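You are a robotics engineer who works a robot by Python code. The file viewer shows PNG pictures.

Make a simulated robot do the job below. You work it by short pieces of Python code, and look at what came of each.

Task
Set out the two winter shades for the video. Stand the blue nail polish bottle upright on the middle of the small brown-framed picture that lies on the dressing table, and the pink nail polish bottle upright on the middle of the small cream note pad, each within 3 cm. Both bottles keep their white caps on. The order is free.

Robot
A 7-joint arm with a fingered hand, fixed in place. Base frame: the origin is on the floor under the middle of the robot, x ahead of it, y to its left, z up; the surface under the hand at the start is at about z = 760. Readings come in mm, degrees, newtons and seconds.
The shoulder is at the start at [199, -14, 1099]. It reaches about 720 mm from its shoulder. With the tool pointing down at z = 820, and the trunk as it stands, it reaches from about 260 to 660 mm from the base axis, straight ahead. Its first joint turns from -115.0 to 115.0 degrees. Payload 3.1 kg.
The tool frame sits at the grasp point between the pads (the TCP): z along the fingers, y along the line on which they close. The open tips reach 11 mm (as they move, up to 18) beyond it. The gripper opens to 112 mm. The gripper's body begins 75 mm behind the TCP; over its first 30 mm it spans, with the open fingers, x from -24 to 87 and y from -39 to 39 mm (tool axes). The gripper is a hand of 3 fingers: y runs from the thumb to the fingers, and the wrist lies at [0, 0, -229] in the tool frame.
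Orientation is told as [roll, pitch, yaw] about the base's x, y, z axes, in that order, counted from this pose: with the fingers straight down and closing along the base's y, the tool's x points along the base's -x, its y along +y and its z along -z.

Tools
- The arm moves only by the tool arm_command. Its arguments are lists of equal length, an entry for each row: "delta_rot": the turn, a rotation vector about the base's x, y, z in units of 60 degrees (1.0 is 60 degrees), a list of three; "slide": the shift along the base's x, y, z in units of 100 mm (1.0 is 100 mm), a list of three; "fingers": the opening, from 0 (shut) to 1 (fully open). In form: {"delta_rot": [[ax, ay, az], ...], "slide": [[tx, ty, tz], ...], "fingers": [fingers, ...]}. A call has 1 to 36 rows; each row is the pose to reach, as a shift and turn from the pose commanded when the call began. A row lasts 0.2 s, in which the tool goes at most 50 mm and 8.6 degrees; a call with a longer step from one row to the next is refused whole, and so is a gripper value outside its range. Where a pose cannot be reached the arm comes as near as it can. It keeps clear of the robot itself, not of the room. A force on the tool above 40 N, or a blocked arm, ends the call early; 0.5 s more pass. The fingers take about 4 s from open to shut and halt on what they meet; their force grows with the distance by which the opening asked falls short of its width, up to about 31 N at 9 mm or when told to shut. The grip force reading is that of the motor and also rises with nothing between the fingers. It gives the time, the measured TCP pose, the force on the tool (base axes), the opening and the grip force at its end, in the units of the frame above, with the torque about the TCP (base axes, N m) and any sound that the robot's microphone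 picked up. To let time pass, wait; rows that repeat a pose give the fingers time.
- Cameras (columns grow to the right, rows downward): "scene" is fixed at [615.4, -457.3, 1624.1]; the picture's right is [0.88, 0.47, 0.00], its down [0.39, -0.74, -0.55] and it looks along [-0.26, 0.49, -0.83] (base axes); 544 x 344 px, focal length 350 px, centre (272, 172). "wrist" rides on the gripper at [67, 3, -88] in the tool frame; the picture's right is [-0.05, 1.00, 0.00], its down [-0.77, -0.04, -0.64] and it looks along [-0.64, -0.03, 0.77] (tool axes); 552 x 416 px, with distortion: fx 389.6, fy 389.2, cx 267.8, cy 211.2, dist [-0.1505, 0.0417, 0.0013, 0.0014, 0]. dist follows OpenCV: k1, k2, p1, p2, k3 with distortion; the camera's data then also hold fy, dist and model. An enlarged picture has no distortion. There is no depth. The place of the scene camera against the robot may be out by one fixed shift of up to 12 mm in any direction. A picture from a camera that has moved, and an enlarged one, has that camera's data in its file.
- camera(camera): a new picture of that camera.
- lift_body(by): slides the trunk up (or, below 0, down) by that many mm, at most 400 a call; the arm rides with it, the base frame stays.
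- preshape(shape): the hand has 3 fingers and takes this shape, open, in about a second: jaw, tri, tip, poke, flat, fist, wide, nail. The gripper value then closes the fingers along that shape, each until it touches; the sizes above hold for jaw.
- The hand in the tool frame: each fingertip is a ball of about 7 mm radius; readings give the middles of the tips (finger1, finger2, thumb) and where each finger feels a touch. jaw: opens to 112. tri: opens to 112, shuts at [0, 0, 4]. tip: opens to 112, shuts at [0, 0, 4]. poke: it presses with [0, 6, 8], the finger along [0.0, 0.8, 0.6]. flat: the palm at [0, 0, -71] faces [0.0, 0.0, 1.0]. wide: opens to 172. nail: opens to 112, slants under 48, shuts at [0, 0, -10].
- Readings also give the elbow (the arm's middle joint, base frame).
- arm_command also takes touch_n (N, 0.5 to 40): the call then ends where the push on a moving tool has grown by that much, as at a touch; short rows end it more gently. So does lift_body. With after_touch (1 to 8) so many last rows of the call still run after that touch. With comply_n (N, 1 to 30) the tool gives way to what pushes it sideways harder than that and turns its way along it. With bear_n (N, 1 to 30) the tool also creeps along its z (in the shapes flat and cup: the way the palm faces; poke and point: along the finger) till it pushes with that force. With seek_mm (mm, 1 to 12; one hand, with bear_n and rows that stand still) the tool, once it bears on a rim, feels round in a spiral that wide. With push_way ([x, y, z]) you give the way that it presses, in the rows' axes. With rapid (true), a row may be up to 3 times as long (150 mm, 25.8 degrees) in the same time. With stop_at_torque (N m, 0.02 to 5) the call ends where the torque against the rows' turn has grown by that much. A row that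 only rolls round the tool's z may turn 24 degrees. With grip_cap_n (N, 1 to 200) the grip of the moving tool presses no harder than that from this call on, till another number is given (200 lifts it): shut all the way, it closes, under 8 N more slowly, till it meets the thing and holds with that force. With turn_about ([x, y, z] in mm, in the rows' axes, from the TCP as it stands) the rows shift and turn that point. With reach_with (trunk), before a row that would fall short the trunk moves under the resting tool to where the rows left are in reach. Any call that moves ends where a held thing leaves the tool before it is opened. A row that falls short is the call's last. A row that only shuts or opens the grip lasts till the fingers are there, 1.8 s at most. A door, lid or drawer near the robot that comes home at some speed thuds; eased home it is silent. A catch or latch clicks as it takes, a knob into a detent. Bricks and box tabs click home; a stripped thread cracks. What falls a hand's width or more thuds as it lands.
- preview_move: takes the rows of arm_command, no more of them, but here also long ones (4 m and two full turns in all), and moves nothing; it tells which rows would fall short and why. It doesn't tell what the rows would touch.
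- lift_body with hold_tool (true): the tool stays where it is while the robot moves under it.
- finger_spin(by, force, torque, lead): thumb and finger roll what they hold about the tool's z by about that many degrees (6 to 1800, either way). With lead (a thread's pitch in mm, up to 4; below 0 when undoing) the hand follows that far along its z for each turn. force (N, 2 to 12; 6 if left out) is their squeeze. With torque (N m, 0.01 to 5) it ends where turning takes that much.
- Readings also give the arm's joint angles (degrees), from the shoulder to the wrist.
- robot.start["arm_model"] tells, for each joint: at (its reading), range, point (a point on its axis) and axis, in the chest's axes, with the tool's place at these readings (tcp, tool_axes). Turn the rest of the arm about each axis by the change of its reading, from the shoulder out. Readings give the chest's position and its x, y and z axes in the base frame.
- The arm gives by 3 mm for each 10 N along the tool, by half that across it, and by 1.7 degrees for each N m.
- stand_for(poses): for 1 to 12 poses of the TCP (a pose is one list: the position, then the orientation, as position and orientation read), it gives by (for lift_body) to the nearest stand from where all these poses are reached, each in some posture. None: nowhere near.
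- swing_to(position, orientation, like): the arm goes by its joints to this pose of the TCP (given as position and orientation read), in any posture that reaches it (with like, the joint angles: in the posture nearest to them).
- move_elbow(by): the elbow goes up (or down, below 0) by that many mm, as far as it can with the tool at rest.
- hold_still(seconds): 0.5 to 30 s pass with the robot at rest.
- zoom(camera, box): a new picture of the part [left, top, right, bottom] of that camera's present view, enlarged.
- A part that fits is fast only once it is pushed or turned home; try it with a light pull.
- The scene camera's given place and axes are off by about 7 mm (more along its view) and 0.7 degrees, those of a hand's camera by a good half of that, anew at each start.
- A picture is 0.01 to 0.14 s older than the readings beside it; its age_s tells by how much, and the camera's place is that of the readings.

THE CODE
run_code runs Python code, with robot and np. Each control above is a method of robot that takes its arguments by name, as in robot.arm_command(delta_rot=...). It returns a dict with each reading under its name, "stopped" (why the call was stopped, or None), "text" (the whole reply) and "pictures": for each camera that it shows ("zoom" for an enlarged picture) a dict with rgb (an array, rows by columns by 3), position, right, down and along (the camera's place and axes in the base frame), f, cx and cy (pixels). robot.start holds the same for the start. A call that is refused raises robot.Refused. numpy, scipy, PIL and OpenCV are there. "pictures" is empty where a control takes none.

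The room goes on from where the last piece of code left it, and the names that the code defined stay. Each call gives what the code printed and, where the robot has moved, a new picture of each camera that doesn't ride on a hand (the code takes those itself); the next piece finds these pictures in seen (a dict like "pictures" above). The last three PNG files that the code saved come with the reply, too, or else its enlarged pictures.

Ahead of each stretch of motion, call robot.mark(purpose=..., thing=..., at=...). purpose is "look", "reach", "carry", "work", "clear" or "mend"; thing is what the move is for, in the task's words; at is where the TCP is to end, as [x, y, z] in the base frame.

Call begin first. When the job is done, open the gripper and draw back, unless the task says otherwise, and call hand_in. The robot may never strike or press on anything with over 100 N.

Request:
begin()

```text
The code runs in /workdir/runs/start0.
t: 0.0
position: [450.5, 229.8, 1055.2]
orientation: [-0.1, 0.1, -0.1]
contact_force: [-0.7, -0.2, -0.2]
ft_torque: [0.01, 0.02, -0.02]
finger_gap: 111.9
grip_force: 0.0
shape: jaw
fingertips: [[10.4, 62.0, 5.1], [-9.9, 62.8, 4.0], [-0.2, -63.3, 3.7]]
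joint angles: [5.8, -49.8, 22.7, 85.1, 0.0, 72.1, -46.0]
elbow: [285.6, 68.2, 1323.1]
trunk travel left (down, up): [-696.0, 294.0]
chest position: [1.3, 1.7, 1118.4]
chest axes: [[1.0, -0.0002, -0.0015], [0.0002, 1.0, -0.0018], [0.0015, 0.0018, 1.0]]
at 0 s; pictures: scene
```

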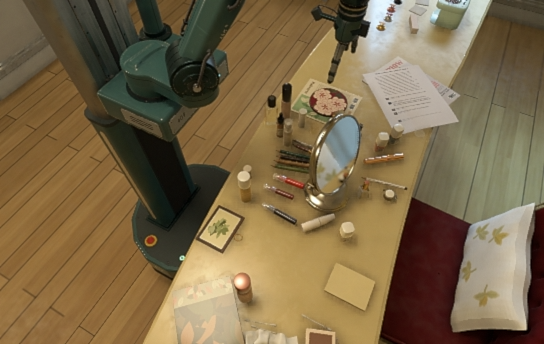

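```python
from PIL import Image
import cv2, json
print(robot.start.keys())
print(robot.start['arm_model'])
def save(p,name,s=1):
    im=Image.fromarray(np.asarray(p['rgb']).astype(np.uint8))
    if s!=1: im=im.resize((int(im.width*s),int(im.height*s)),Image.LANCZOS)
    im.save(name)
r=robot.camera(camera='scene'); S=r['pictures']['scene']; save(S,'s.png',2.5)
print({k:v for k,v in S.items() if k!='rgb'})
r=robot.camera(camera='wrist'); W=r['pictures']['wrist']; save(W,'w.png',2)
print({k:v for k,v in W.items() if k!='rgb'})
r=robot.zoom(camera='scene',box=[230,70,430,250]); Z=r['pictures']['zoom']; save(Z,'z.png',1); print(Z['rgb'].shape)
print({k:v for k,v in Z.items() if k!='rgb'})
```

```text
dict_keys(['stopped', 'text', 't', 'position', 'orientation', 'contact_force', 'ft_torque', 'finger_gap', 'grip_force', 'shape', 'fingertips', 'joint angles', 'elbow', 'trunk travel left (down, up)', 'chest position', 'chest axes', 'pictures', 'arm_model'])
{'at': [5.8, -49.76, 22.67, 85.15, 0.01, 72.13, -46.03], 'range': [[-112.0, 112.0], [-135.0, 135.0], [-18.0, 155.0], [2.0, 147.0], [-164.0, 164.0], [-115.0, 115.0], [-172.0, 172.0]], 'point': [[58.5, -1.8, -99.8], [197.7, -16.1, -19.6], [197.6, -16.1, 0.4], [284.9, 67.9, 205.1], [342.0, 123.1, 214.8], [447.9, 225.2, 167.9], [448.1, 225.4, 97.9]], 'axis': [[0.0015, 0.0018, -1.0], [0.0015, 0.0018, -1.0], [-0.6942, 0.7198, 0.0003], [-0.6942, 0.7198, 0.0003], [0.6857, 0.6615, -0.3038], [-0.6942, 0.7198, 0.0004], [0.002, 0.0025, -1.0]], 'slides': [False, False, False, False, False, False, False], 'tcp': [448.4, 225.8, -60.8], 'tool_axes': [[-1.0, 0.0002, -0.002], [0.0002, 1.0, 0.0025], [0.002, 0.0025, -1.0]]}
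{'position': array([ 615.4, -457.3, 1624.1]), 'right': array([0.8838, 0.4679, 0.    ]), 'down': array([ 0.3901, -0.737 , -0.552 ]), 'along': array([-0.2583,  0.4878, -0.8339]), 'f': 349.8, 'cx': 272.0, 'cy': 172.0, 'age_s': 0.021}
{'position': array([ 383.4,  232. , 1144.6]), 'right': array([ 0.0476,  0.9989, -0.0017]), 'down': array([ 0.7703, -0.0356,  0.6367]), 'along': array([ 0.6359, -0.0316, -0.7711]), 'f': 389.6, 'cx': 267.8, 'cy': 211.2, 'fy': 389.2, 'dist': array([-0.1505,  0.0417,  0.0013,  0.0014,  0.    ]), 'model': 'radial', 'age_s': 0.047}
(344, 544, 3)
{'position': array([ 615.4, -457.3, 1624.1]), 'right': array([0.8838, 0.4679, 0.    ]), 'down': array([ 0.3901, -0.737 , -0.552 ]), 'along': array([-0.2583,  0.4878, -0.8339]), 'f': 668.6, 'cx': 161.2, 'cy': 194.9, 'age_s': 0.021}
at 0 s; pictures: s.png, w.png, z.png
```

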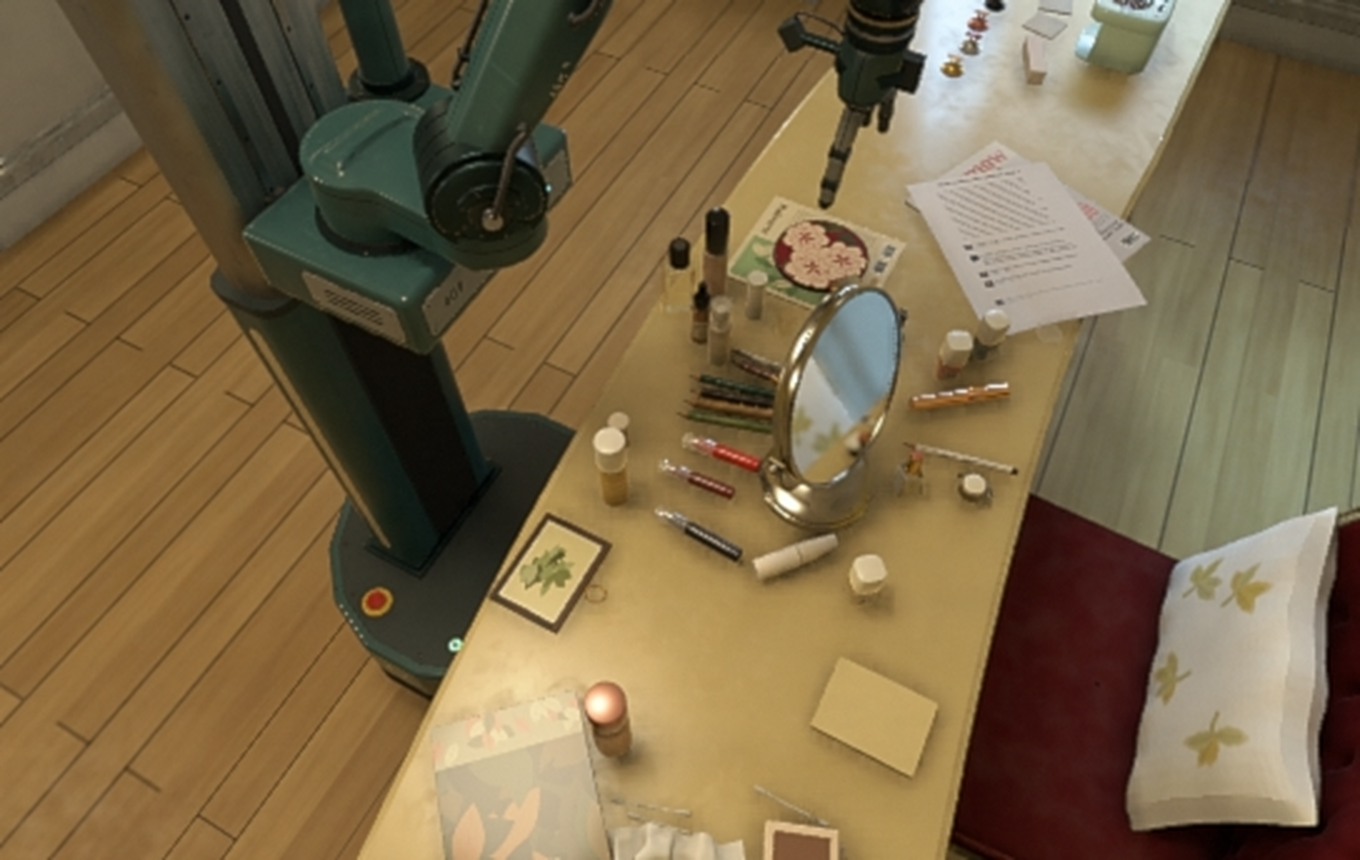

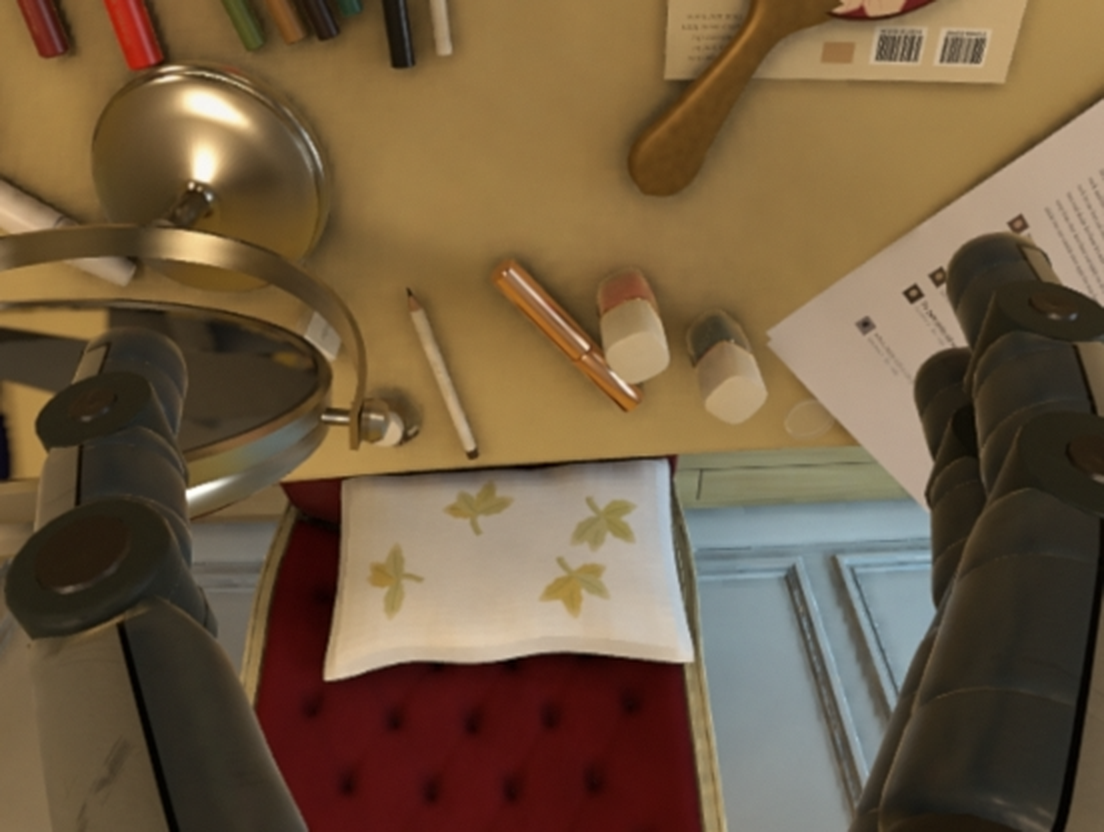

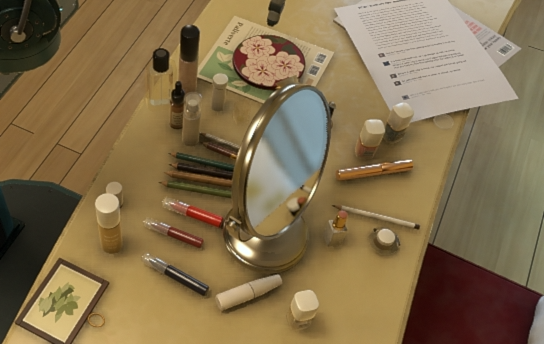

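```python
def zoom(cam,box,name=None,s=2):
    r=robot.zoom(camera=cam,box=box); Z=r['pictures']['zoom']
    if name: save(Z,name,s)
    return Z
Z1=zoom('scene',[360,112,424,164],'z1.png')
Z2=zoom('scene',[318,205,380,255],'z2.png')
Z3=zoom('wrist',[270,115,410,225],'z3.png')
for Z in (Z1,Z2,Z3): print(Z['rgb'].shape,{k:v for k,v in Z.items() if k!='rgb'})
```

```text
(344, 544, 3) {'position': array([ 615.4, -457.3, 1624.1]), 'right': array([0.8838, 0.4679, 0.    ]), 'down': array([ 0.3901, -0.737 , -0.552 ]), 'along': array([-0.2583,  0.4878, -0.8339]), 'f': 2314.4, 'cx': -521.8, 'cy': 396.9, 'age_s': 0.021}
(344, 544, 3) {'position': array([ 615.4, -457.3, 1624.1]), 'right': array([0.8838, 0.4679, 0.    ]), 'down': array([ 0.3901, -0.737 , -0.552 ]), 'along': array([-0.2583,  0.4878, -0.8339]), 'f': 2407.0, 'cx': -257.8, 'cy': -227.0, 'age_s': 0.021}
(417, 552, 3) {'position': array([ 383.4,  232. , 1144.6]), 'right': array([ 0.0476,  0.9989, -0.0017]), 'down': array([ 0.7703, -0.0356,  0.6367]), 'along': array([ 0.6359, -0.0316, -0.7711]), 'f': 1435.0, 'cx': 2.5, 'cy': 365.5, 'age_s': 0.047}
at 0 s; pictures: z1.png, z2.png, z3.png
```

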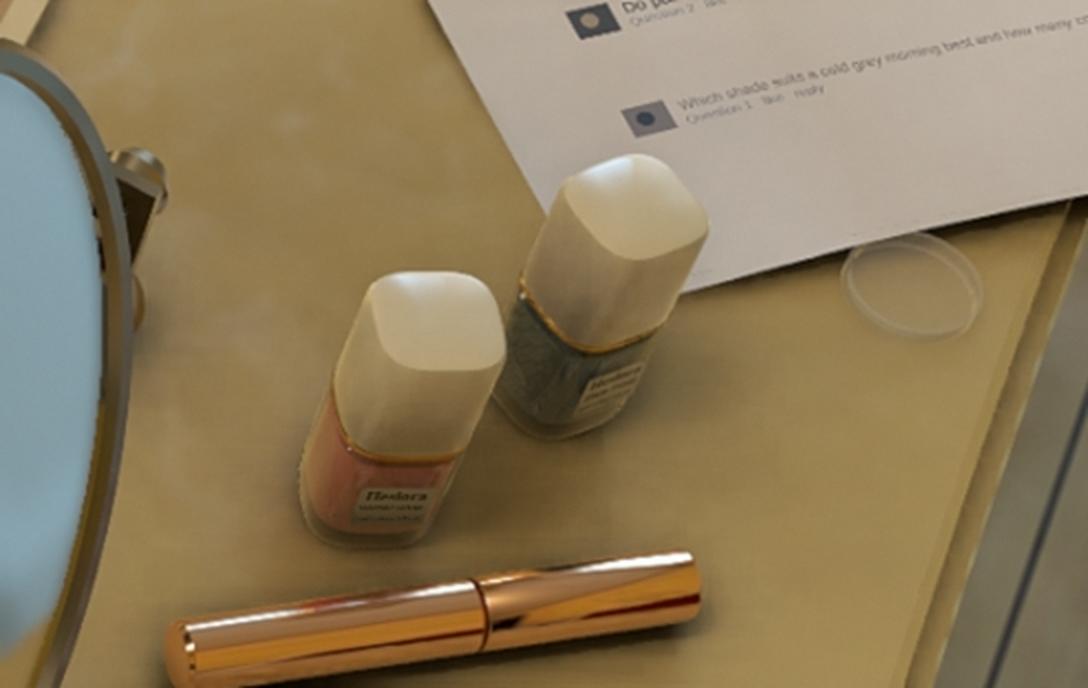

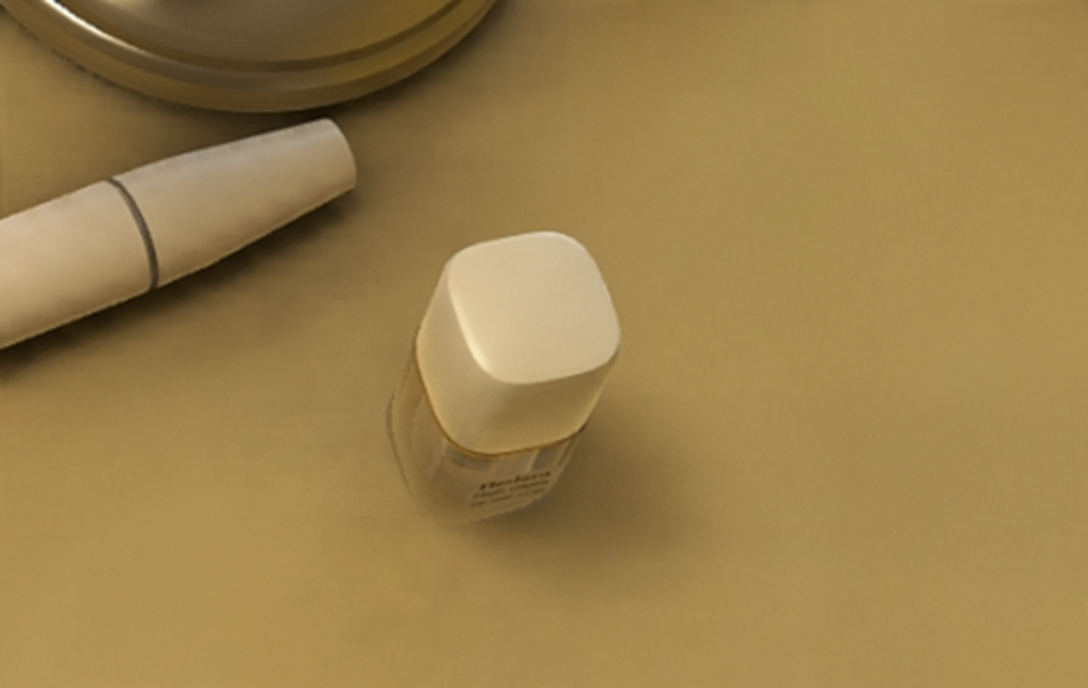

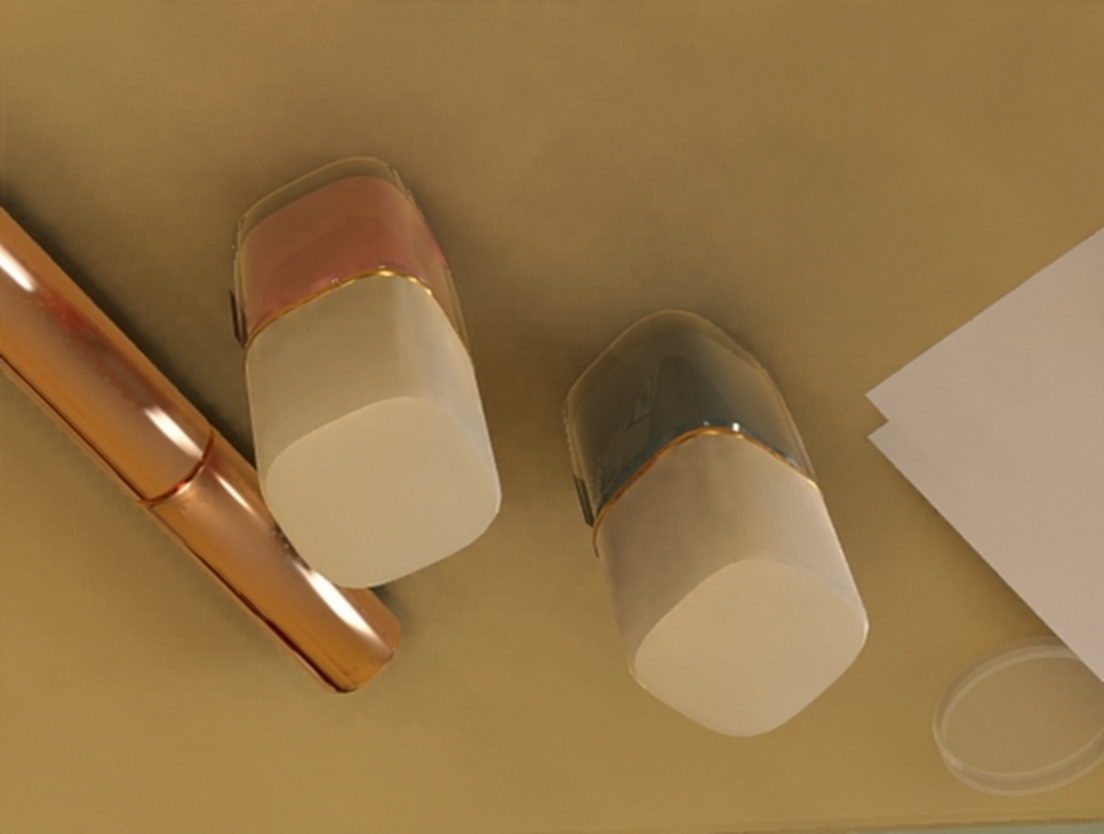

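```python
def ray(P,u,v):
    if 'dist' in P and P.get('dist') is not None:
        K=np.array([[P['f'],0,P['cx']],[0,P.get('fy',P['f']),P['cy']],[0,0,1]])
        x,y=cv2.undistortPointsIter(np.array([[[u,v]]],float),K,np.array(P['dist']),None,None,(3,100,1e-9))[0,0]
    else:
        x=(u-P['cx'])/P['f']; y=(v-P['cy'])/P['f']
    d=np.array(P['along'])+x*np.array(P['right'])+y*np.array(P['down'])
    return np.array(P['position'],float),d/np.linalg.norm(d)
def onz(P,u,v,z):
    o,d=ray(P,u,v); return o+d*(z-o[2])/d[2]
def tri(*obs):
    A=np.zeros((3,3));b=np.zeros(3);R=[ray(*o) for o in obs]
    for o,d in R:
        M=np.eye(3)-np.outer(d,d);A+=M;b+=M@o
    p=np.linalg.solve(A,b)
    return p.round(1),[round(float(np.linalg.norm(np.cross(p-o,d))),1) for o,d in R]
def proj(P,p):
    q=np.atleast_2d(np.array(p,float))-P['position']
    c=np.stack([q@P['right'],q@P['down'],q@P['along']],1)
    if P.get('dist') is not None:
        K=np.array([[P['f'],0,P['cx']],[0,P.get('fy',P['f']),P['cy']],[0,0,1]])
        return cv2.projectPoints(c,np.zeros(3),np.zeros(3),K,np.array(P['dist']))[0][:,0]
    return np.stack([P['cx']+P['f']*c[:,0]/c[:,2],P['cy']+P['f']*c[:,1]/c[:,2]],1)
print('pink top',tri((Z1,436/2,320/2),(Z3,383/2,492/2)))
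print('blue top',tri((Z1,636/2,207/2),(Z3,751/2,648/2)))
print('lid',tri((Z1,912/2,285/2),(Z3,1030/2,715/2)))
print('mascara ring',tri((Z1,484/2,612/2),(Z3,180/2,467/2)))
print('mascara end',tri((Z1,698/2,585/2),(Z3,370/2,663/2)))
Z4=zoom('scene',[185,198,255,262],'z4.png')
Z5=zoom('scene',[312,255,388,318],'z5.png')
Z6=zoom('scene',[280,100,400,220],'z6.png')
```

```text
pink top (array([600.4, 269.9, 832.8]), [1.6, 1.6])
blue top (array([629.3, 321.6, 833. ]), [1.0, 1.0])
lid (array([695.2, 388.3, 771.5]), [0.3, 0.3])
mascara ring (array([635.2, 245.8, 774.8]), [1.3, 1.3])
mascara end (array([675.8, 276.5, 774.2]), [1.4, 1.4])
at 0 s; pictures: z4.png, z5.png, z6.png
```

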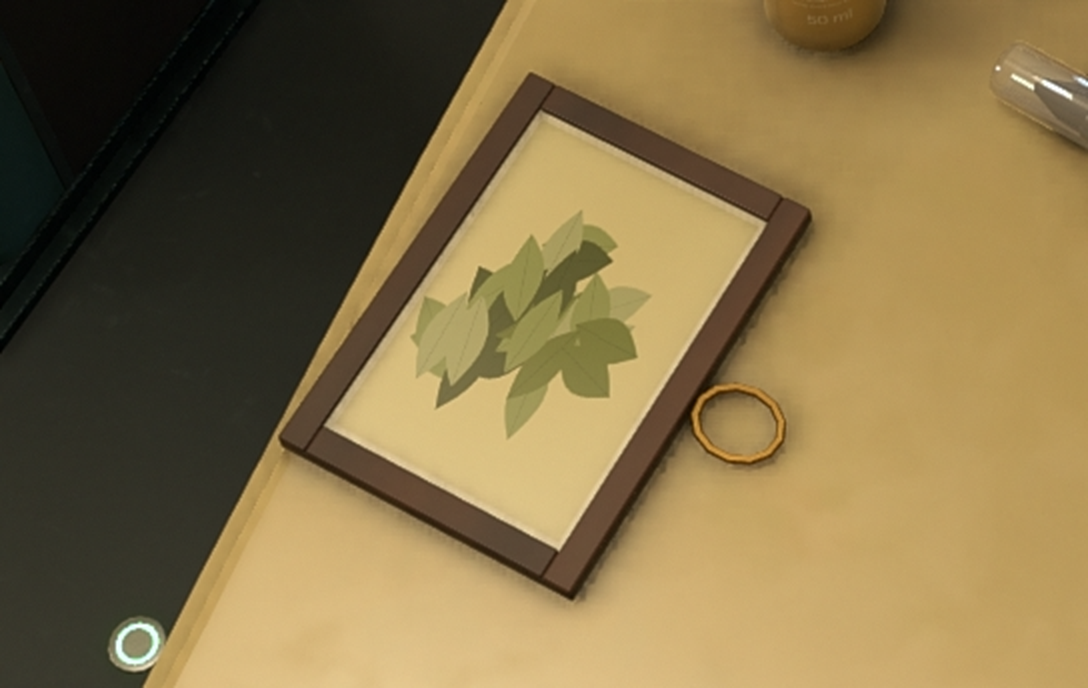

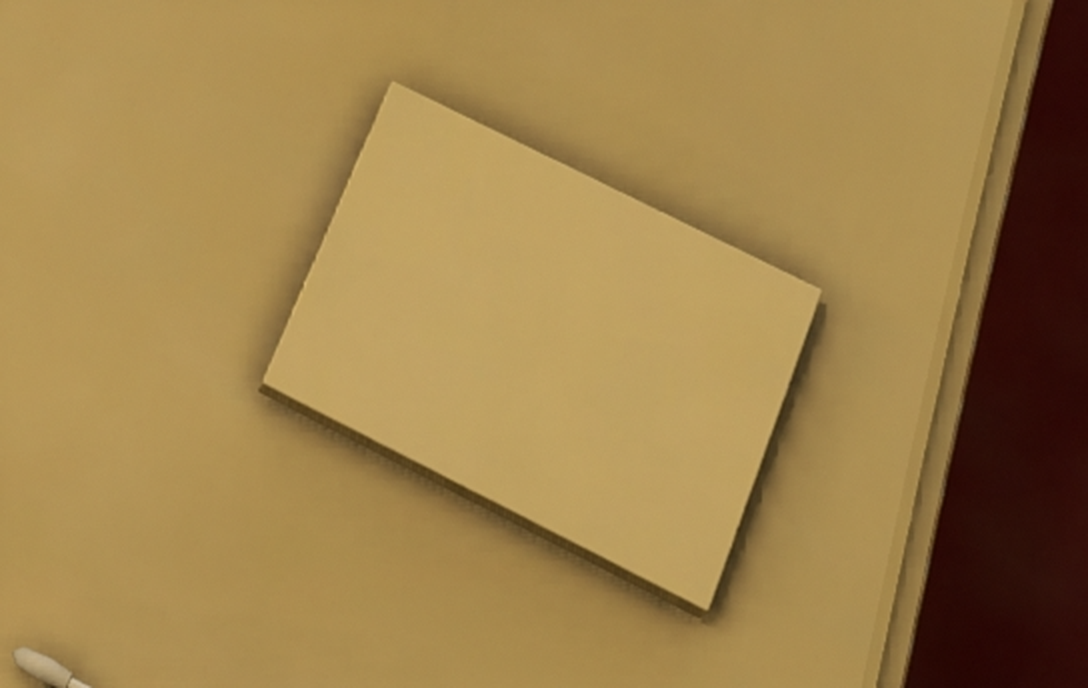

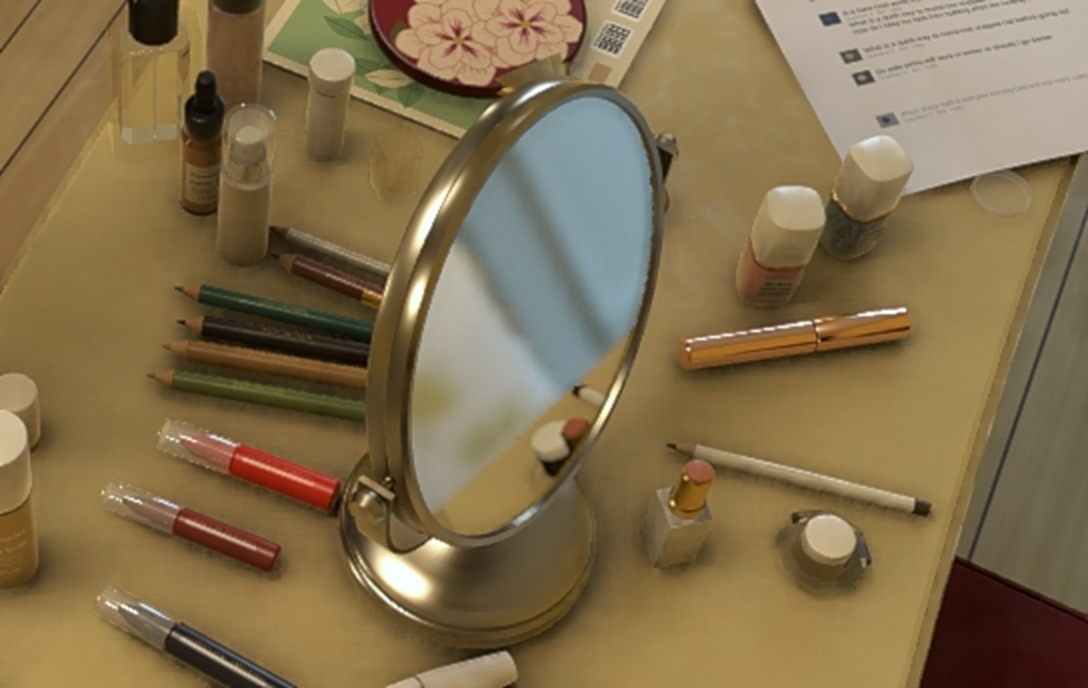

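```python
zt=765
fr=[onz(Z4,u/2,v/2,zt+5) for u,v in [(531,72),(811,209),(573,594),(279,438)]]
pd=[onz(Z5,u/2,v/2,zt+7) for u,v in [(392,81),(822,290),(709,610),(263,382)]]
print(np.round(fr),np.mean(fr,0)); print(np.round(pd),np.mean(pd,0))
print('mirror pivot far',tri((Z6,667/2,147/2),(W,368/2,420/2)))
print('pencil tip',tri((Z6,668/2,446/2),(W,408/2,288/2)))
print('pencil end',tri((Z6,928/2,508/2),(W,474/2,457/2)))
print('red end',tri((Z6,337/2,495/2),(W,148/2,65/2)))
print('dark red end',tri((Z6,277/2,556/2),(W,55/2,52/2)))
for nm,pts in [('pink',[(420,397),(500,510),(350,587),(266,480)]),('blue',[(755,560),(868,628),(745,737),(634,665)])]:
    print(nm,np.round([onz(Z3,u/2,v/2,832) for u,v in pts],1))
print('mirror base',onz(W,210/2,178/2,775),onz(W,330/2,178/2,775),onz(W,92/2,165/2,775))
# top view rectification
def rect(P,z,x0,x1,y0,y1,s=5):
    xs=np.arange(x1,x0,-1/s); ys=np.arange(y1,y0,-1/s)
    X,Y=np.meshgrid(xs,ys,indexing='ij')
    uv=proj(P,np.stack([X.ravel(),Y.ravel(),np.full(X.size,z)],1)).reshape(X.shape+(2,)).astype(np.float32)
    im=cv2.remap(np.asarray(P['rgb']).astype(np.uint8),uv[...,0],uv[...,1],cv2.INTER_CUBIC)
    st=10 if s>=4 else 50
    for x in range(int(np.ceil(x0/st)*st),int(x1),st):
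        r=int((x1-x)*s); cv2.line(im,(0,r),(8,r),(255,0,0),1); cv2.putText(im,str(x),(9,r+4),0,0.35,(255,255,255),1)
        for y in range(int(np.ceil(y0/st)*st),int(y1),st):
            cv2.circle(im,(int((y1-y)*s),r),1,(0,0,255),-1)
    for y in range(int(np.ceil(y0/st)*st),int(y1),st):
        c=int((y1-y)*s); cv2.line(im,(c,0),(c,8),(255,0,0),1); cv2.putText(im,str(y),(c-10,20),0,0.35,(255,255,255),1)
    return im
Image.fromarray(np.hstack([rect(Z3,832,560,670,240,360),rect(Z1,832,560,670,240,360)])).save('r.png')
Image.fromarray(rect(S,765,200,800,-350,600,1.3)).save('r2.png')
Z7=zoom('scene',[160,250,380,344],'z7.png')
```

```text
[[ 272. -122.  770.]
 [ 355. -122.  770.]
 [ 356. -235.  770.]
 [ 272. -235.  770.]] [ 313.68576011 -178.32939261  770.        ]
[[ 619. -123.  772.]
 [ 721. -123.  772.]
 [ 722. -199.  772.]
 [ 620. -199.  772.]] [ 670.61036917 -160.82071715  772.        ]
mirror pivot far (array([541. , 169. , 948.7]), [0.3, 0.3])
pencil tip (array([591.6, 149.4, 767.9]), [2.7, 2.7])
pencil end (array([717.5, 174.2, 769.4]), [2.3, 2.3])
red end (array([458.2,  41.9, 771.9]), [4.1, 4.1])
dark red end (array([447. ,  -3.3, 771.5]), [3.9, 3.9])
pink [[587.9 275.3 832. ]
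 [606.2 286.6 832. ]
 [618.1 267.1 832. ]
 [600.  255.6 832. ]]
blue [[616.  321.4 832. ]
 [628.4 338.3 832. ]
 [647.1 323.7 832. ]
 [633.4 306.8 832. ]]
mirror base [519.96477738  59.69861046 775.        ] [525.07145048 121.73221333 775.        ] [506.98410356  -1.53437769 775.        ]
at 0 s; pictures: r.png, r2.png, z7.png
```

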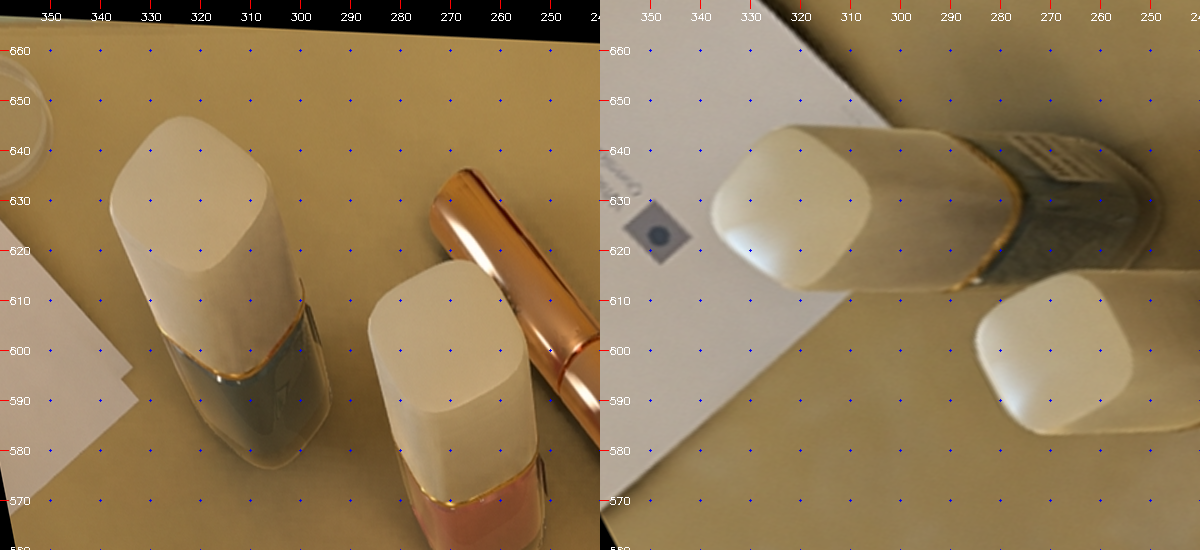

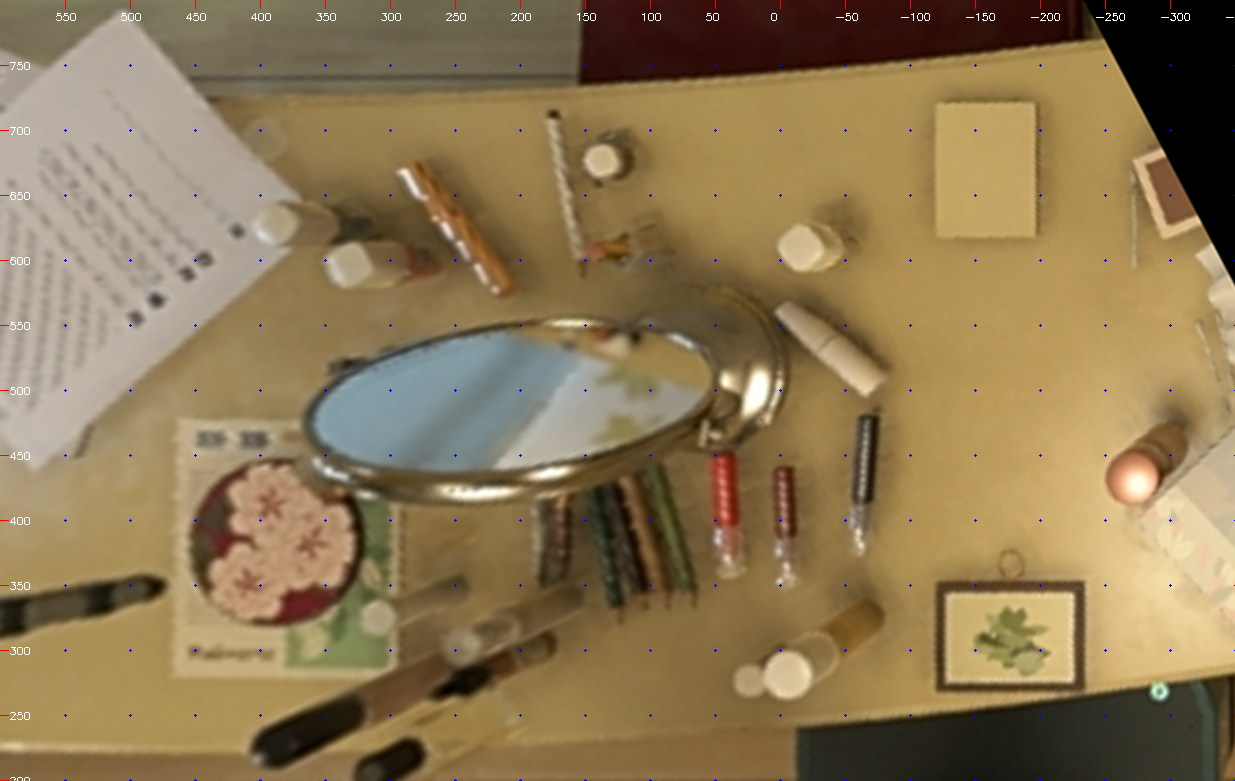

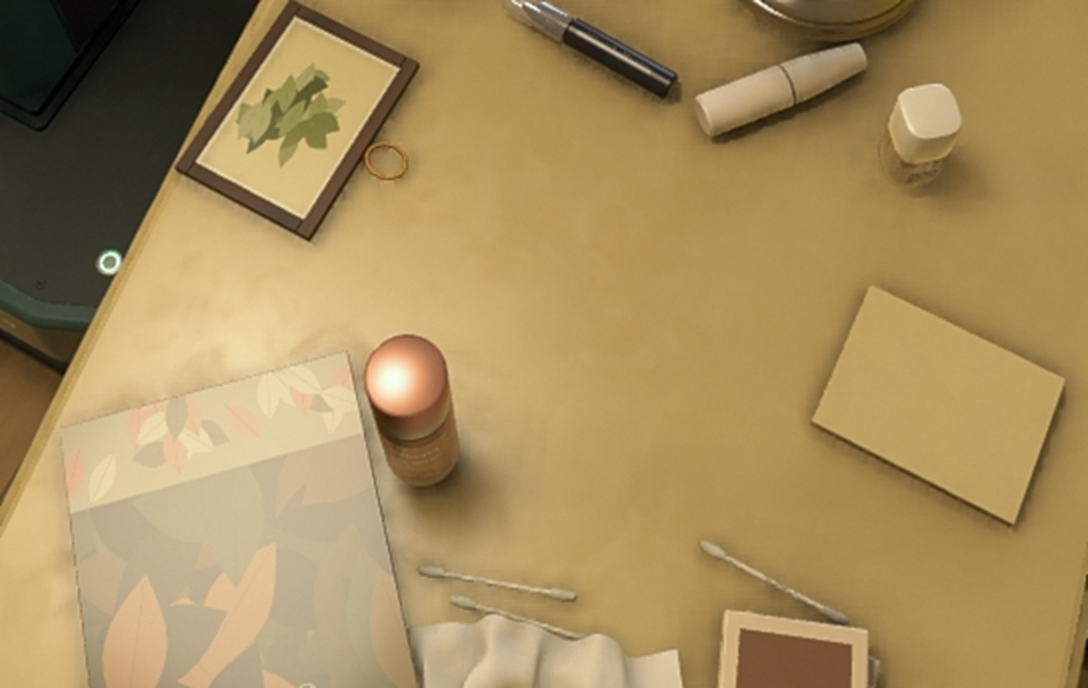

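```python
Z8=zoom('scene',[290,0,400,90],'z8.png')
Z9=zoom('wrist',[0,20,240,280],'z9.png')
Z10=zoom('scene',[80,0,300,150],'z10.png')
for p in ([450.5,229.8,1055],[450.5,229.8-63,1051],[450.5,229.8,1055+75],[450.5,229.8,1055+150],[383.4,232,1144.6]):
    print(p,proj(Z8,p)*2)
```

```text
[450.5, 229.8, 1055] [[537.47475361 509.72842901]]
[450.5, 166.8, 1051] [[460.22399185 640.67717413]]
[450.5, 229.8, 1130] [[581.14530447 305.78670193]]
[450.5, 229.8, 1205] [[632.32708505  66.76748823]]
[383.4, 232, 1144.6] [[380.70496147 193.21707138]]
at 0 s; pictures: z8.png, z9.png, z10.png
```

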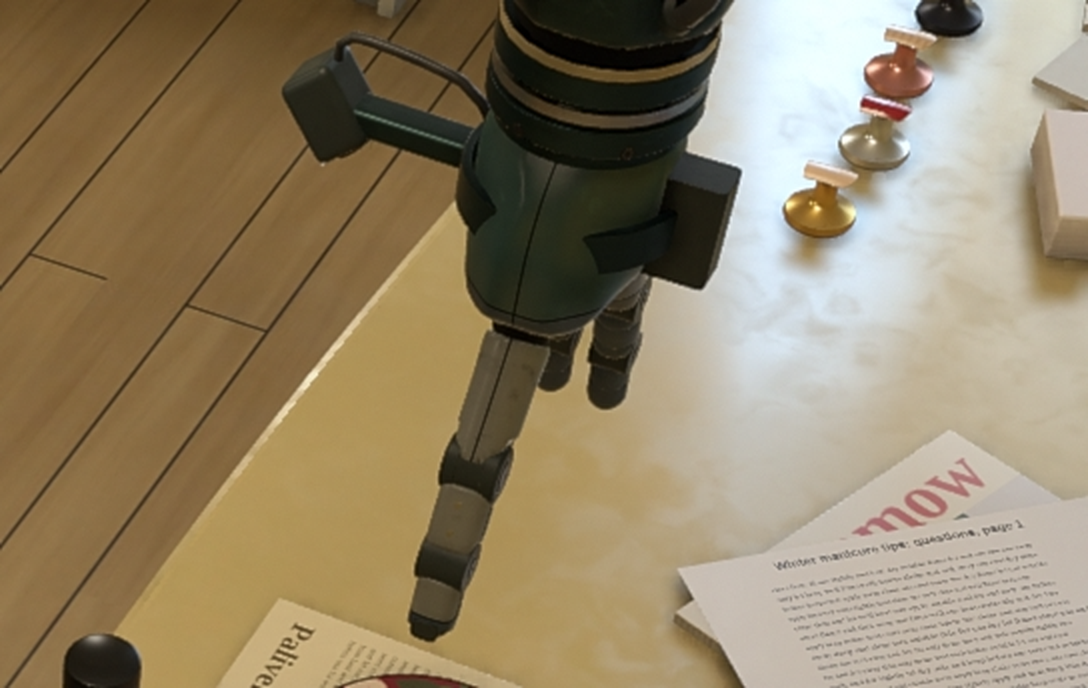

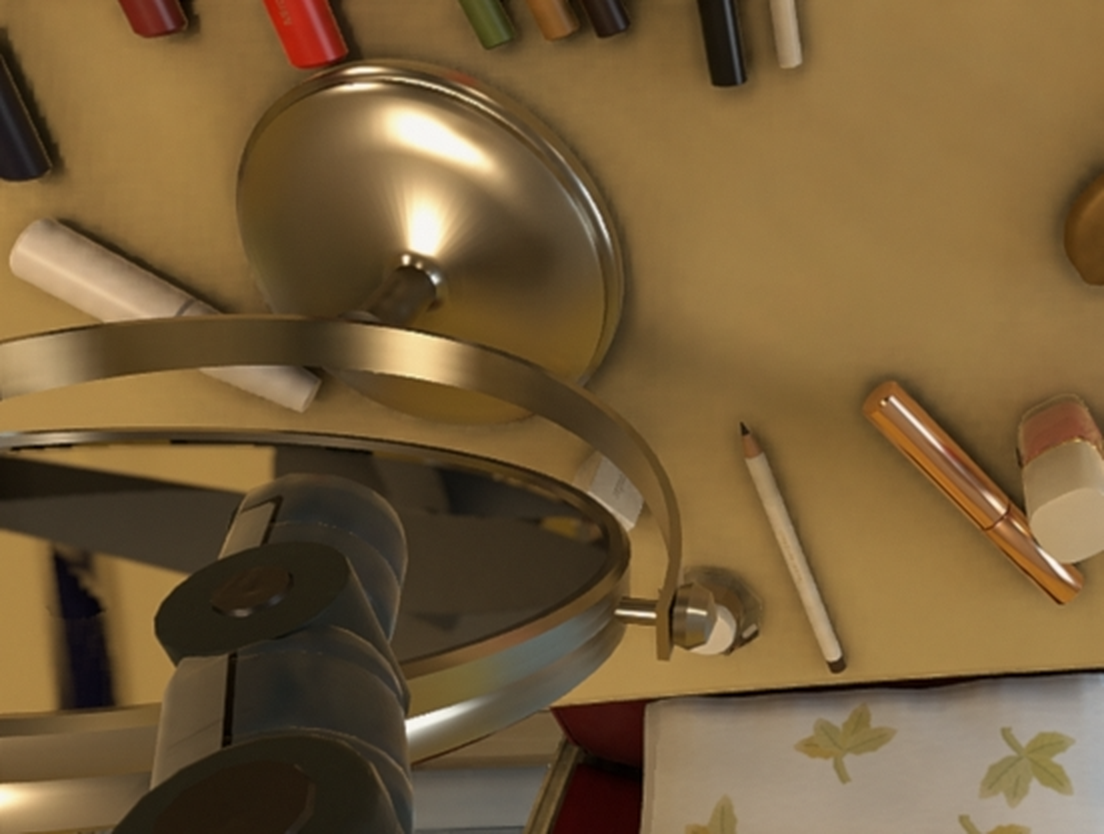

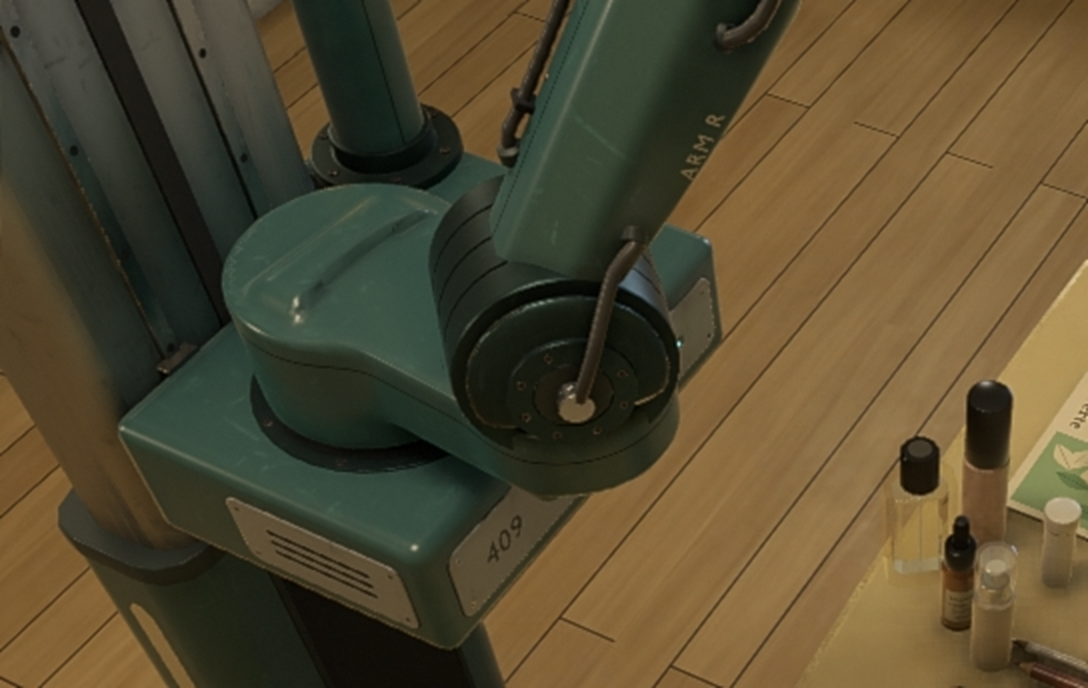

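```python
from scipy.spatial.transform import Rotation as Rot, Slerp
from scipy.optimize import least_squares
R0=np.diag([-1.,1,-1])
def Rof(o): return Rot.from_euler('xyz',o,degrees=True).as_matrix()@R0
def eul(R): return Rot.from_matrix(R@R0.T).as_euler('xyz',degrees=True)
st=robot.start
Rs=Rof(st['orientation']); ps=np.array(st['position'])
tips=[ps+Rs@np.array(t) for t in st['fingertips']]
for t,ob in zip(tips,[(553,372),(607,389),(430,619)]):
    o,d=ray(Z8,ob[0]/2,ob[1]/2); e=(t-o)-d*((t-o)@d)
    print(t.round(1),proj(Z8,t)*2,ob,e.round(1))
print('knob',tri((Z1,140/2,172/2),(Z9,692/2,615/2)))
print('near knob',onz(Z6,368/2,500/2,948))
rim=[(575,80),(640,110),(662,190),(640,330),(580,470),(480,545),(400,520),(368,400),(400,250),(470,135),(520,90)]
# ring in a tilted plane
k1=np.array([541,169,948.]);k2=onz(Z6,368/2,500/2,948); c=(k1+k2)/2; a=(k1-k2)/np.linalg.norm(k1-k2)
for tl in (0,8,12,16,20):
    n0=np.cross(a,[0,0,1]); up=np.array([0,0,1])*np.cos(np.radians(tl))-n0*np.sin(np.radians(tl)); n=np.cross(a,up)
    rr=[]
    for u,v in rim:
        o,d=ray(Z6,u/2,v/2); p=o+d*((c-o)@n)/(d@n); rr.append(round(np.linalg.norm(p-c)))
    print(tl,rr)
print(c,a)
def ori(tilt,yaw): return [0,-tilt,yaw]
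for tl in (10,15,20,25):
    print(tl,'pink',robot.stand_for(poses=[[602,271,783]+ori(tl,25),[675,-165,788]+ori(tl,-15)])['text'])
    print(tl,'blue',robot.stand_for(poses=[[631,322,783]+ori(tl,48),[318,-182,788]+ori(tl,-40)])['text'])
```

```text
[ 440.2  291.8 1050. ] [[574.35852435 402.06295481]] (553, 372) [ 9.8 -2.6 -6.6]
[ 460.5  292.6 1051.1] [[633.58561648 416.60170669]] (607, 389) [11.2 -1.8 -5.6]
[ 450.6  166.5 1051.6] [[460.38837766 639.86690616]] (430, 619) [10.8 -0.3 -3.6]
knob (array([540.4, 170.9, 949. ]), [0.5, 0.5])
near knob [499.44384043 -58.81553148 948.        ]
0 [152, 95, 134, 258, 341, 222, 102, 155, 207, 210, 193]
8 [113, 97, 119, 162, 189, 137, 102, 128, 151, 148, 137]
12 [104, 100, 115, 138, 154, 120, 103, 120, 134, 129, 121]
16 [100, 102, 111, 121, 130, 110, 104, 114, 120, 115, 110]
20 [98, 105, 109, 108, 113, 104, 105, 110, 109, 105, 103]
[520.22192022  55.09223426 948.        ] [0.17945036 0.98376703 0.        ]
10 pink by: -100.0
10 blue by: None
15 pink by: -100.0
15 blue by: None
20 pink by: -100.0
20 blue by: None
25 pink by: -100.0
25 blue by: -200.0
at 0 s; pictures: scene
```

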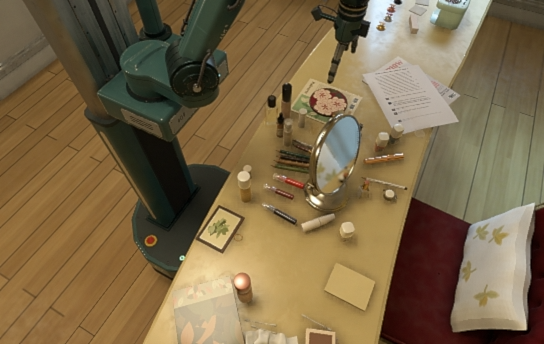

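```python
off=np.array([10.5,-1.5,-5.])
def cor(P):
    Q=dict(P); Q['position']=np.array(P['position'])+off; return Q
print('pink top',tri((cor(Z1),436/2,320/2),(Z3,383/2,492/2)))
print('blue top',tri((cor(Z1),636/2,207/2),(Z3,751/2,648/2)))
print('pencil tip',tri((cor(Z6),668/2,446/2),(W,408/2,288/2)))
print('knob',tri((cor(Z1),140/2,172/2),(Z9,692/2,615/2)))
print('red end',tri((cor(Z6),337/2,495/2),(W,148/2,65/2)))
print(np.mean([onz(cor(Z4),u/2,v/2,765) for u,v in [(531,72),(811,209),(573,594),(279,438)]],0))
print(np.mean([onz(cor(Z5),u/2,v/2,767) for u,v in [(392,81),(822,290),(709,610),(263,382)]],0))
cur={'p':ps.copy(),'R':Rs.copy(),'g':1.0}
def rows(P,Rr,G):
    return dict(delta_rot=[(Rot.from_matrix(R@cur['R'].T).as_rotvec(degrees=True)/60).tolist() for R in Rr],
                slide=[((np.array(p)-cur['p'])/100).tolist() for p in P],fingers=[float(g) for g in G])
def pv(poses):
    return robot.preview_move(**rows([p[:3] for p in poses],[Rof(p[3:]) for p in poses],[1]*len(poses)))['text']
for tl in (10,14,18,22):
    print(tl,'pink',pv([[610,270,778]+ori(tl,22)]))
    print(tl,'pad',pv([[550,50,1100]+ori(tl,0),[680,-163,785]+ori(tl,-15)]))
for tl in (22,26,30):
    print(tl,'blue',pv([[640,321,778]+ori(tl,32)]))
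    print(tl,'frame',pv([[400,50,1000]+ori(tl,32),[324,-180,785]+ori(tl,32)]))
```

```text
pink top (array([609.8, 272.3, 821.7]), [0.0, 0.0])
blue top (array([639.5, 325.7, 821.3]), [0.1, 0.1])
pencil tip (array([599.7, 148.7, 758.7]), [0.3, 0.3])
knob (array([549. , 169.6, 941.4]), [1.9, 1.9])
red end (array([464. ,  39.9, 764.9]), [0.6, 0.6])
[ 324.18576011 -179.82939261  765.        ]
[ 681.11036917 -162.32071715  767.        ]
10 pink every row is in reach
fingertips at the last pose, as now bent (base frame): [[578.0, 323.0, 773.0], [596.0, 330.0, 777.0], [634.0, 211.0, 776.0]]
10 pad would fall short: row 2 (row 2: the arm can't take that pose from this posture; short by 7.0 mm and 0.0 degrees; the last pose is in reach with the trunk moved by -50.0 mm; with reach_with the robot looks for a place from which the rows are in reach)
fingertips at the last pose, as now bent (base frame): [[687.0, -102.0, 780.0], [706.0, -107.0, 784.0], [664.0, -225.0, 783.0]]
14 pink every row is in reach
fingertips at the last pose, as now bent (base frame): [[579.0, 323.0, 772.0], [597.0, 330.0, 777.0], [635.0, 211.0, 776.0]]
14 pad every row is in reach
fingertips at the last pose, as now bent (base frame): [[688.0, -102.0, 779.0], [706.0, -107.0, 784.0], [665.0, -225.0, 783.0]]
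18 pink every row is in reach
fingertips at the last pose, as now bent (base frame): [[579.0, 323.0, 772.0], [597.0, 330.0, 778.0], [635.0, 211.0, 776.0]]
18 pad every row is in reach
fingertips at the last pose, as now bent (base frame): [[688.0, -102.0, 779.0], [707.0, -107.0, 785.0], [665.0, -226.0, 783.0]]
22 pink every row is in reach
fingertips at the last pose, as now bent (base frame): [[580.0, 323.0, 771.0], [597.0, 330.0, 779.0], [635.0, 211.0, 776.0]]
22 pad every row is in reach
fingertips at the last pose, as now bent (base frame): [[689.0, -103.0, 778.0], [707.0, -107.0, 786.0], [665.0, -226.0, 783.0]]
22 blue every row is in reach
fingertips at the last pose, as now bent (base frame): [[601.0, 368.0, 771.0], [616.0, 378.0, 779.0], [675.0, 267.0, 776.0]]
22 frame would fall short: row 2 (row 2: joint 1, 7 at its end (1 is at the shoulder); short by 164.0 mm and 1.0 degrees; another posture of the arm reaches the last pose; with reach_with the robot looks for a place from which the rows are in reach)
fingertips at the last pose, as now bent (base frame): [[285.0, -133.0, 778.0], [300.0, -123.0, 786.0], [359.0, -234.0, 783.0]]
26 blue every row is in reach
fingertips at the last pose, as now bent (base frame): [[601.0, 369.0, 771.0], [616.0, 378.0, 780.0], [675.0, 267.0, 776.0]]
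26 frame would fall short: row 2 (row 2: the arm would meet the robot's body; short by 210.0 mm and 0.0 degrees; another posture of the arm reaches the last pose; with reach_with the robot looks for a place from which the rows are in reach)
fingertips at the last pose, as now bent (base frame): [[285.0, -132.0, 778.0], [300.0, -123.0, 787.0], [359.0, -234.0, 783.0]]
30 blue every row is in reach
fingertips at the last pose, as now bent (base frame): [[602.0, 369.0, 770.0], [616.0, 378.0, 780.0], [675.0, 267.0, 776.0]]
30 frame would fall short: row 2 (row 2: the arm would meet the robot's body; short by 248.0 mm and 0.0 degrees; another posture of the arm reaches the last pose; with reach_with the robot looks for a place from which the rows are in reach)
fingertips at the last pose, as now bent (base frame): [[286.0, -132.0, 777.0], [300.0, -123.0, 787.0], [359.0, -234.0, 783.0]]
at 0 s; pictures: scene
```

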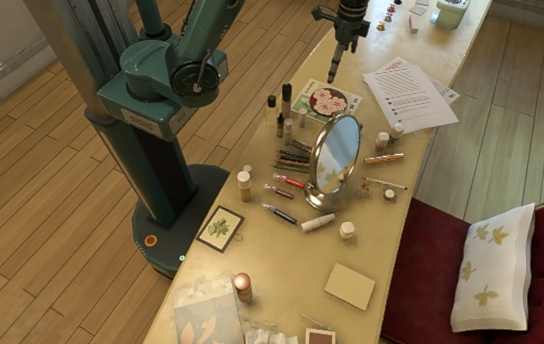

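```python
from scipy.interpolate import BSpline
cur['e']=np.array(st['orientation'],float)
def path(ctrl,vmax=35,rmax=6,ramp=0.25,nmin=3):
    """ctrl: rows of x,y,z,roll,pitch,yaw,g after the present pose; smooth B-spline with eased pace"""
    C=np.array([list(cur['p'])+list(cur['e'])+[cur['g']]]+[list(c) for c in ctrl],float)
    k=min(2,len(C)-1); kn=np.r_[[0]*k,np.linspace(0,1,len(C)-k+1),[1]*k]
    Q=BSpline(kn,C,k)(np.linspace(0,1,2000))
    ds=np.maximum(np.linalg.norm(np.diff(Q[:,:3],axis=0),axis=1)/vmax,np.linalg.norm(np.diff(Q[:,3:6],axis=0),axis=1)/rmax)+1e-9
    s=np.r_[0,np.cumsum(ds)]; n=max(nmin,int(np.ceil(s[-1]/(1-ramp))))
    t=np.linspace(0,1,1001); v=np.minimum(1,np.minimum(t,1-t)/ramp); u=np.cumsum(v); u/=u[-1]
    si=np.interp(np.arange(1,n+1)/n,t,u)*s[-1]
    return np.stack([np.interp(si,s,Q[:,j]) for j in range(7)],1)
def prow(Q): return rows(Q[:,:3],[Rof(e) for e in Q[:,3:6]],np.clip(Q[:,6],0,1))
# mirror as points
mc=np.array([529,54,942.]); ma=np.array([.18,.984,0]); mn=np.cross(ma,[0,0,1]); mup=np.array([0,0,1])*np.cos(.35)-mn*np.sin(.35)
ph=np.linspace(0,2*np.pi,72)
MP=np.vstack([mc+106*(np.outer(np.cos(ph),ma)+np.outer(np.sin(ph),mup))+s*mn for s in(-8,8)]+[mc+113*(np.outer(np.cos(ph/2),ma)-np.outer(np.sin(ph/2),[0,0,1])),[mc+127*ma,mc-127*ma]])
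HS=[([0,0,-z],r) for z,r in [(-20,22),(0,42),(30,48),(60,45),(90,42),(120,40),(150,40),(180,42),(229,55)]]+[([72,3,-92],26),([-38,0,-110],28)]
def clear(Q):
    out=[]
    for q in Q:
        R=Rof(q[3:6]); out.append(round(min(np.linalg.norm(MP-(q[:3]+R@np.array(c)),axis=1).min()-r for c,r in HS)))
    return out
def go(Q,**kw):
    r=robot.arm_command(**prow(Q),**kw)
    if r['stopped']:
        cur['p']=np.array(r['position'],float); cur['e']=np.array(r['orientation'],float)
    else:
        cur['p']=Q[-1,:3].copy(); cur['e']=Q[-1,3:6].copy()
    cur['R']=Rof(cur['e']); cur['g']=Q[-1,6]
    print(r['text']); return r
g1=50/112
Q=path([[560,295,1040,0,-9,17,0.65],[604,272,920,0,-14,25,g1],[607,271,862,0,-14,25,g1]],vmax=30)
print(len(Q),clear(Q)); t=robot.preview_move(**prow(Q))['text']; print(t)
if 'every row' in t and min(clear(Q))>20:
    robot.mark(purpose='reach',thing='pink nail polish bottle',at=[607,271,862])
    r=go(Q)
    W2=robot.camera(camera='wrist')['pictures']['wrist']; save(W2,'w.png',2)
    Z11=zoom('scene',[330,40,450,170],'z.png')
```

```text
14 [78, 77, 78, 81, 87, 86, 81, 72, 61, 54, 46, 39, 38, 38]
every row is in reach
fingertips at the last pose, as now bent (base frame): [[573.0, 322.0, 856.0], [590.0, 330.0, 861.0], [635.0, 213.0, 860.0]]
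t: 3.9
position: [607.5, 269.4, 864.0]
orientation: [-0.1, -13.9, 24.9]
contact_force: [0.6, -0.4, 0.1]
ft_torque: [-0.03, 0.01, -0.05]
finger_gap: 50.5
grip_force: 0.1
shape: jaw
fingertips: [[9.8, 32.1, 3.5], [-10.3, 32.8, 3.5], [-0.3, -33.8, 3.6]]
joint angles: [1.0, -35.8, 64.4, 60.6, -3.6, 41.2, -77.8]
elbow: [387.5, 128.3, 1190.2]
joints allow a turn about the tool's z of: [260.0, -90.0]
trunk travel left (down, up): [-696.0, 294.0]
chest position: [1.9, 2.0, 1118.6]
chest axes: [[1.0, 0.0, -0.002], [0.0, 1.0, -0.002], [0.002, 0.002, 1.0]]
at 4 s; pictures: scene, w.png, z.png
```

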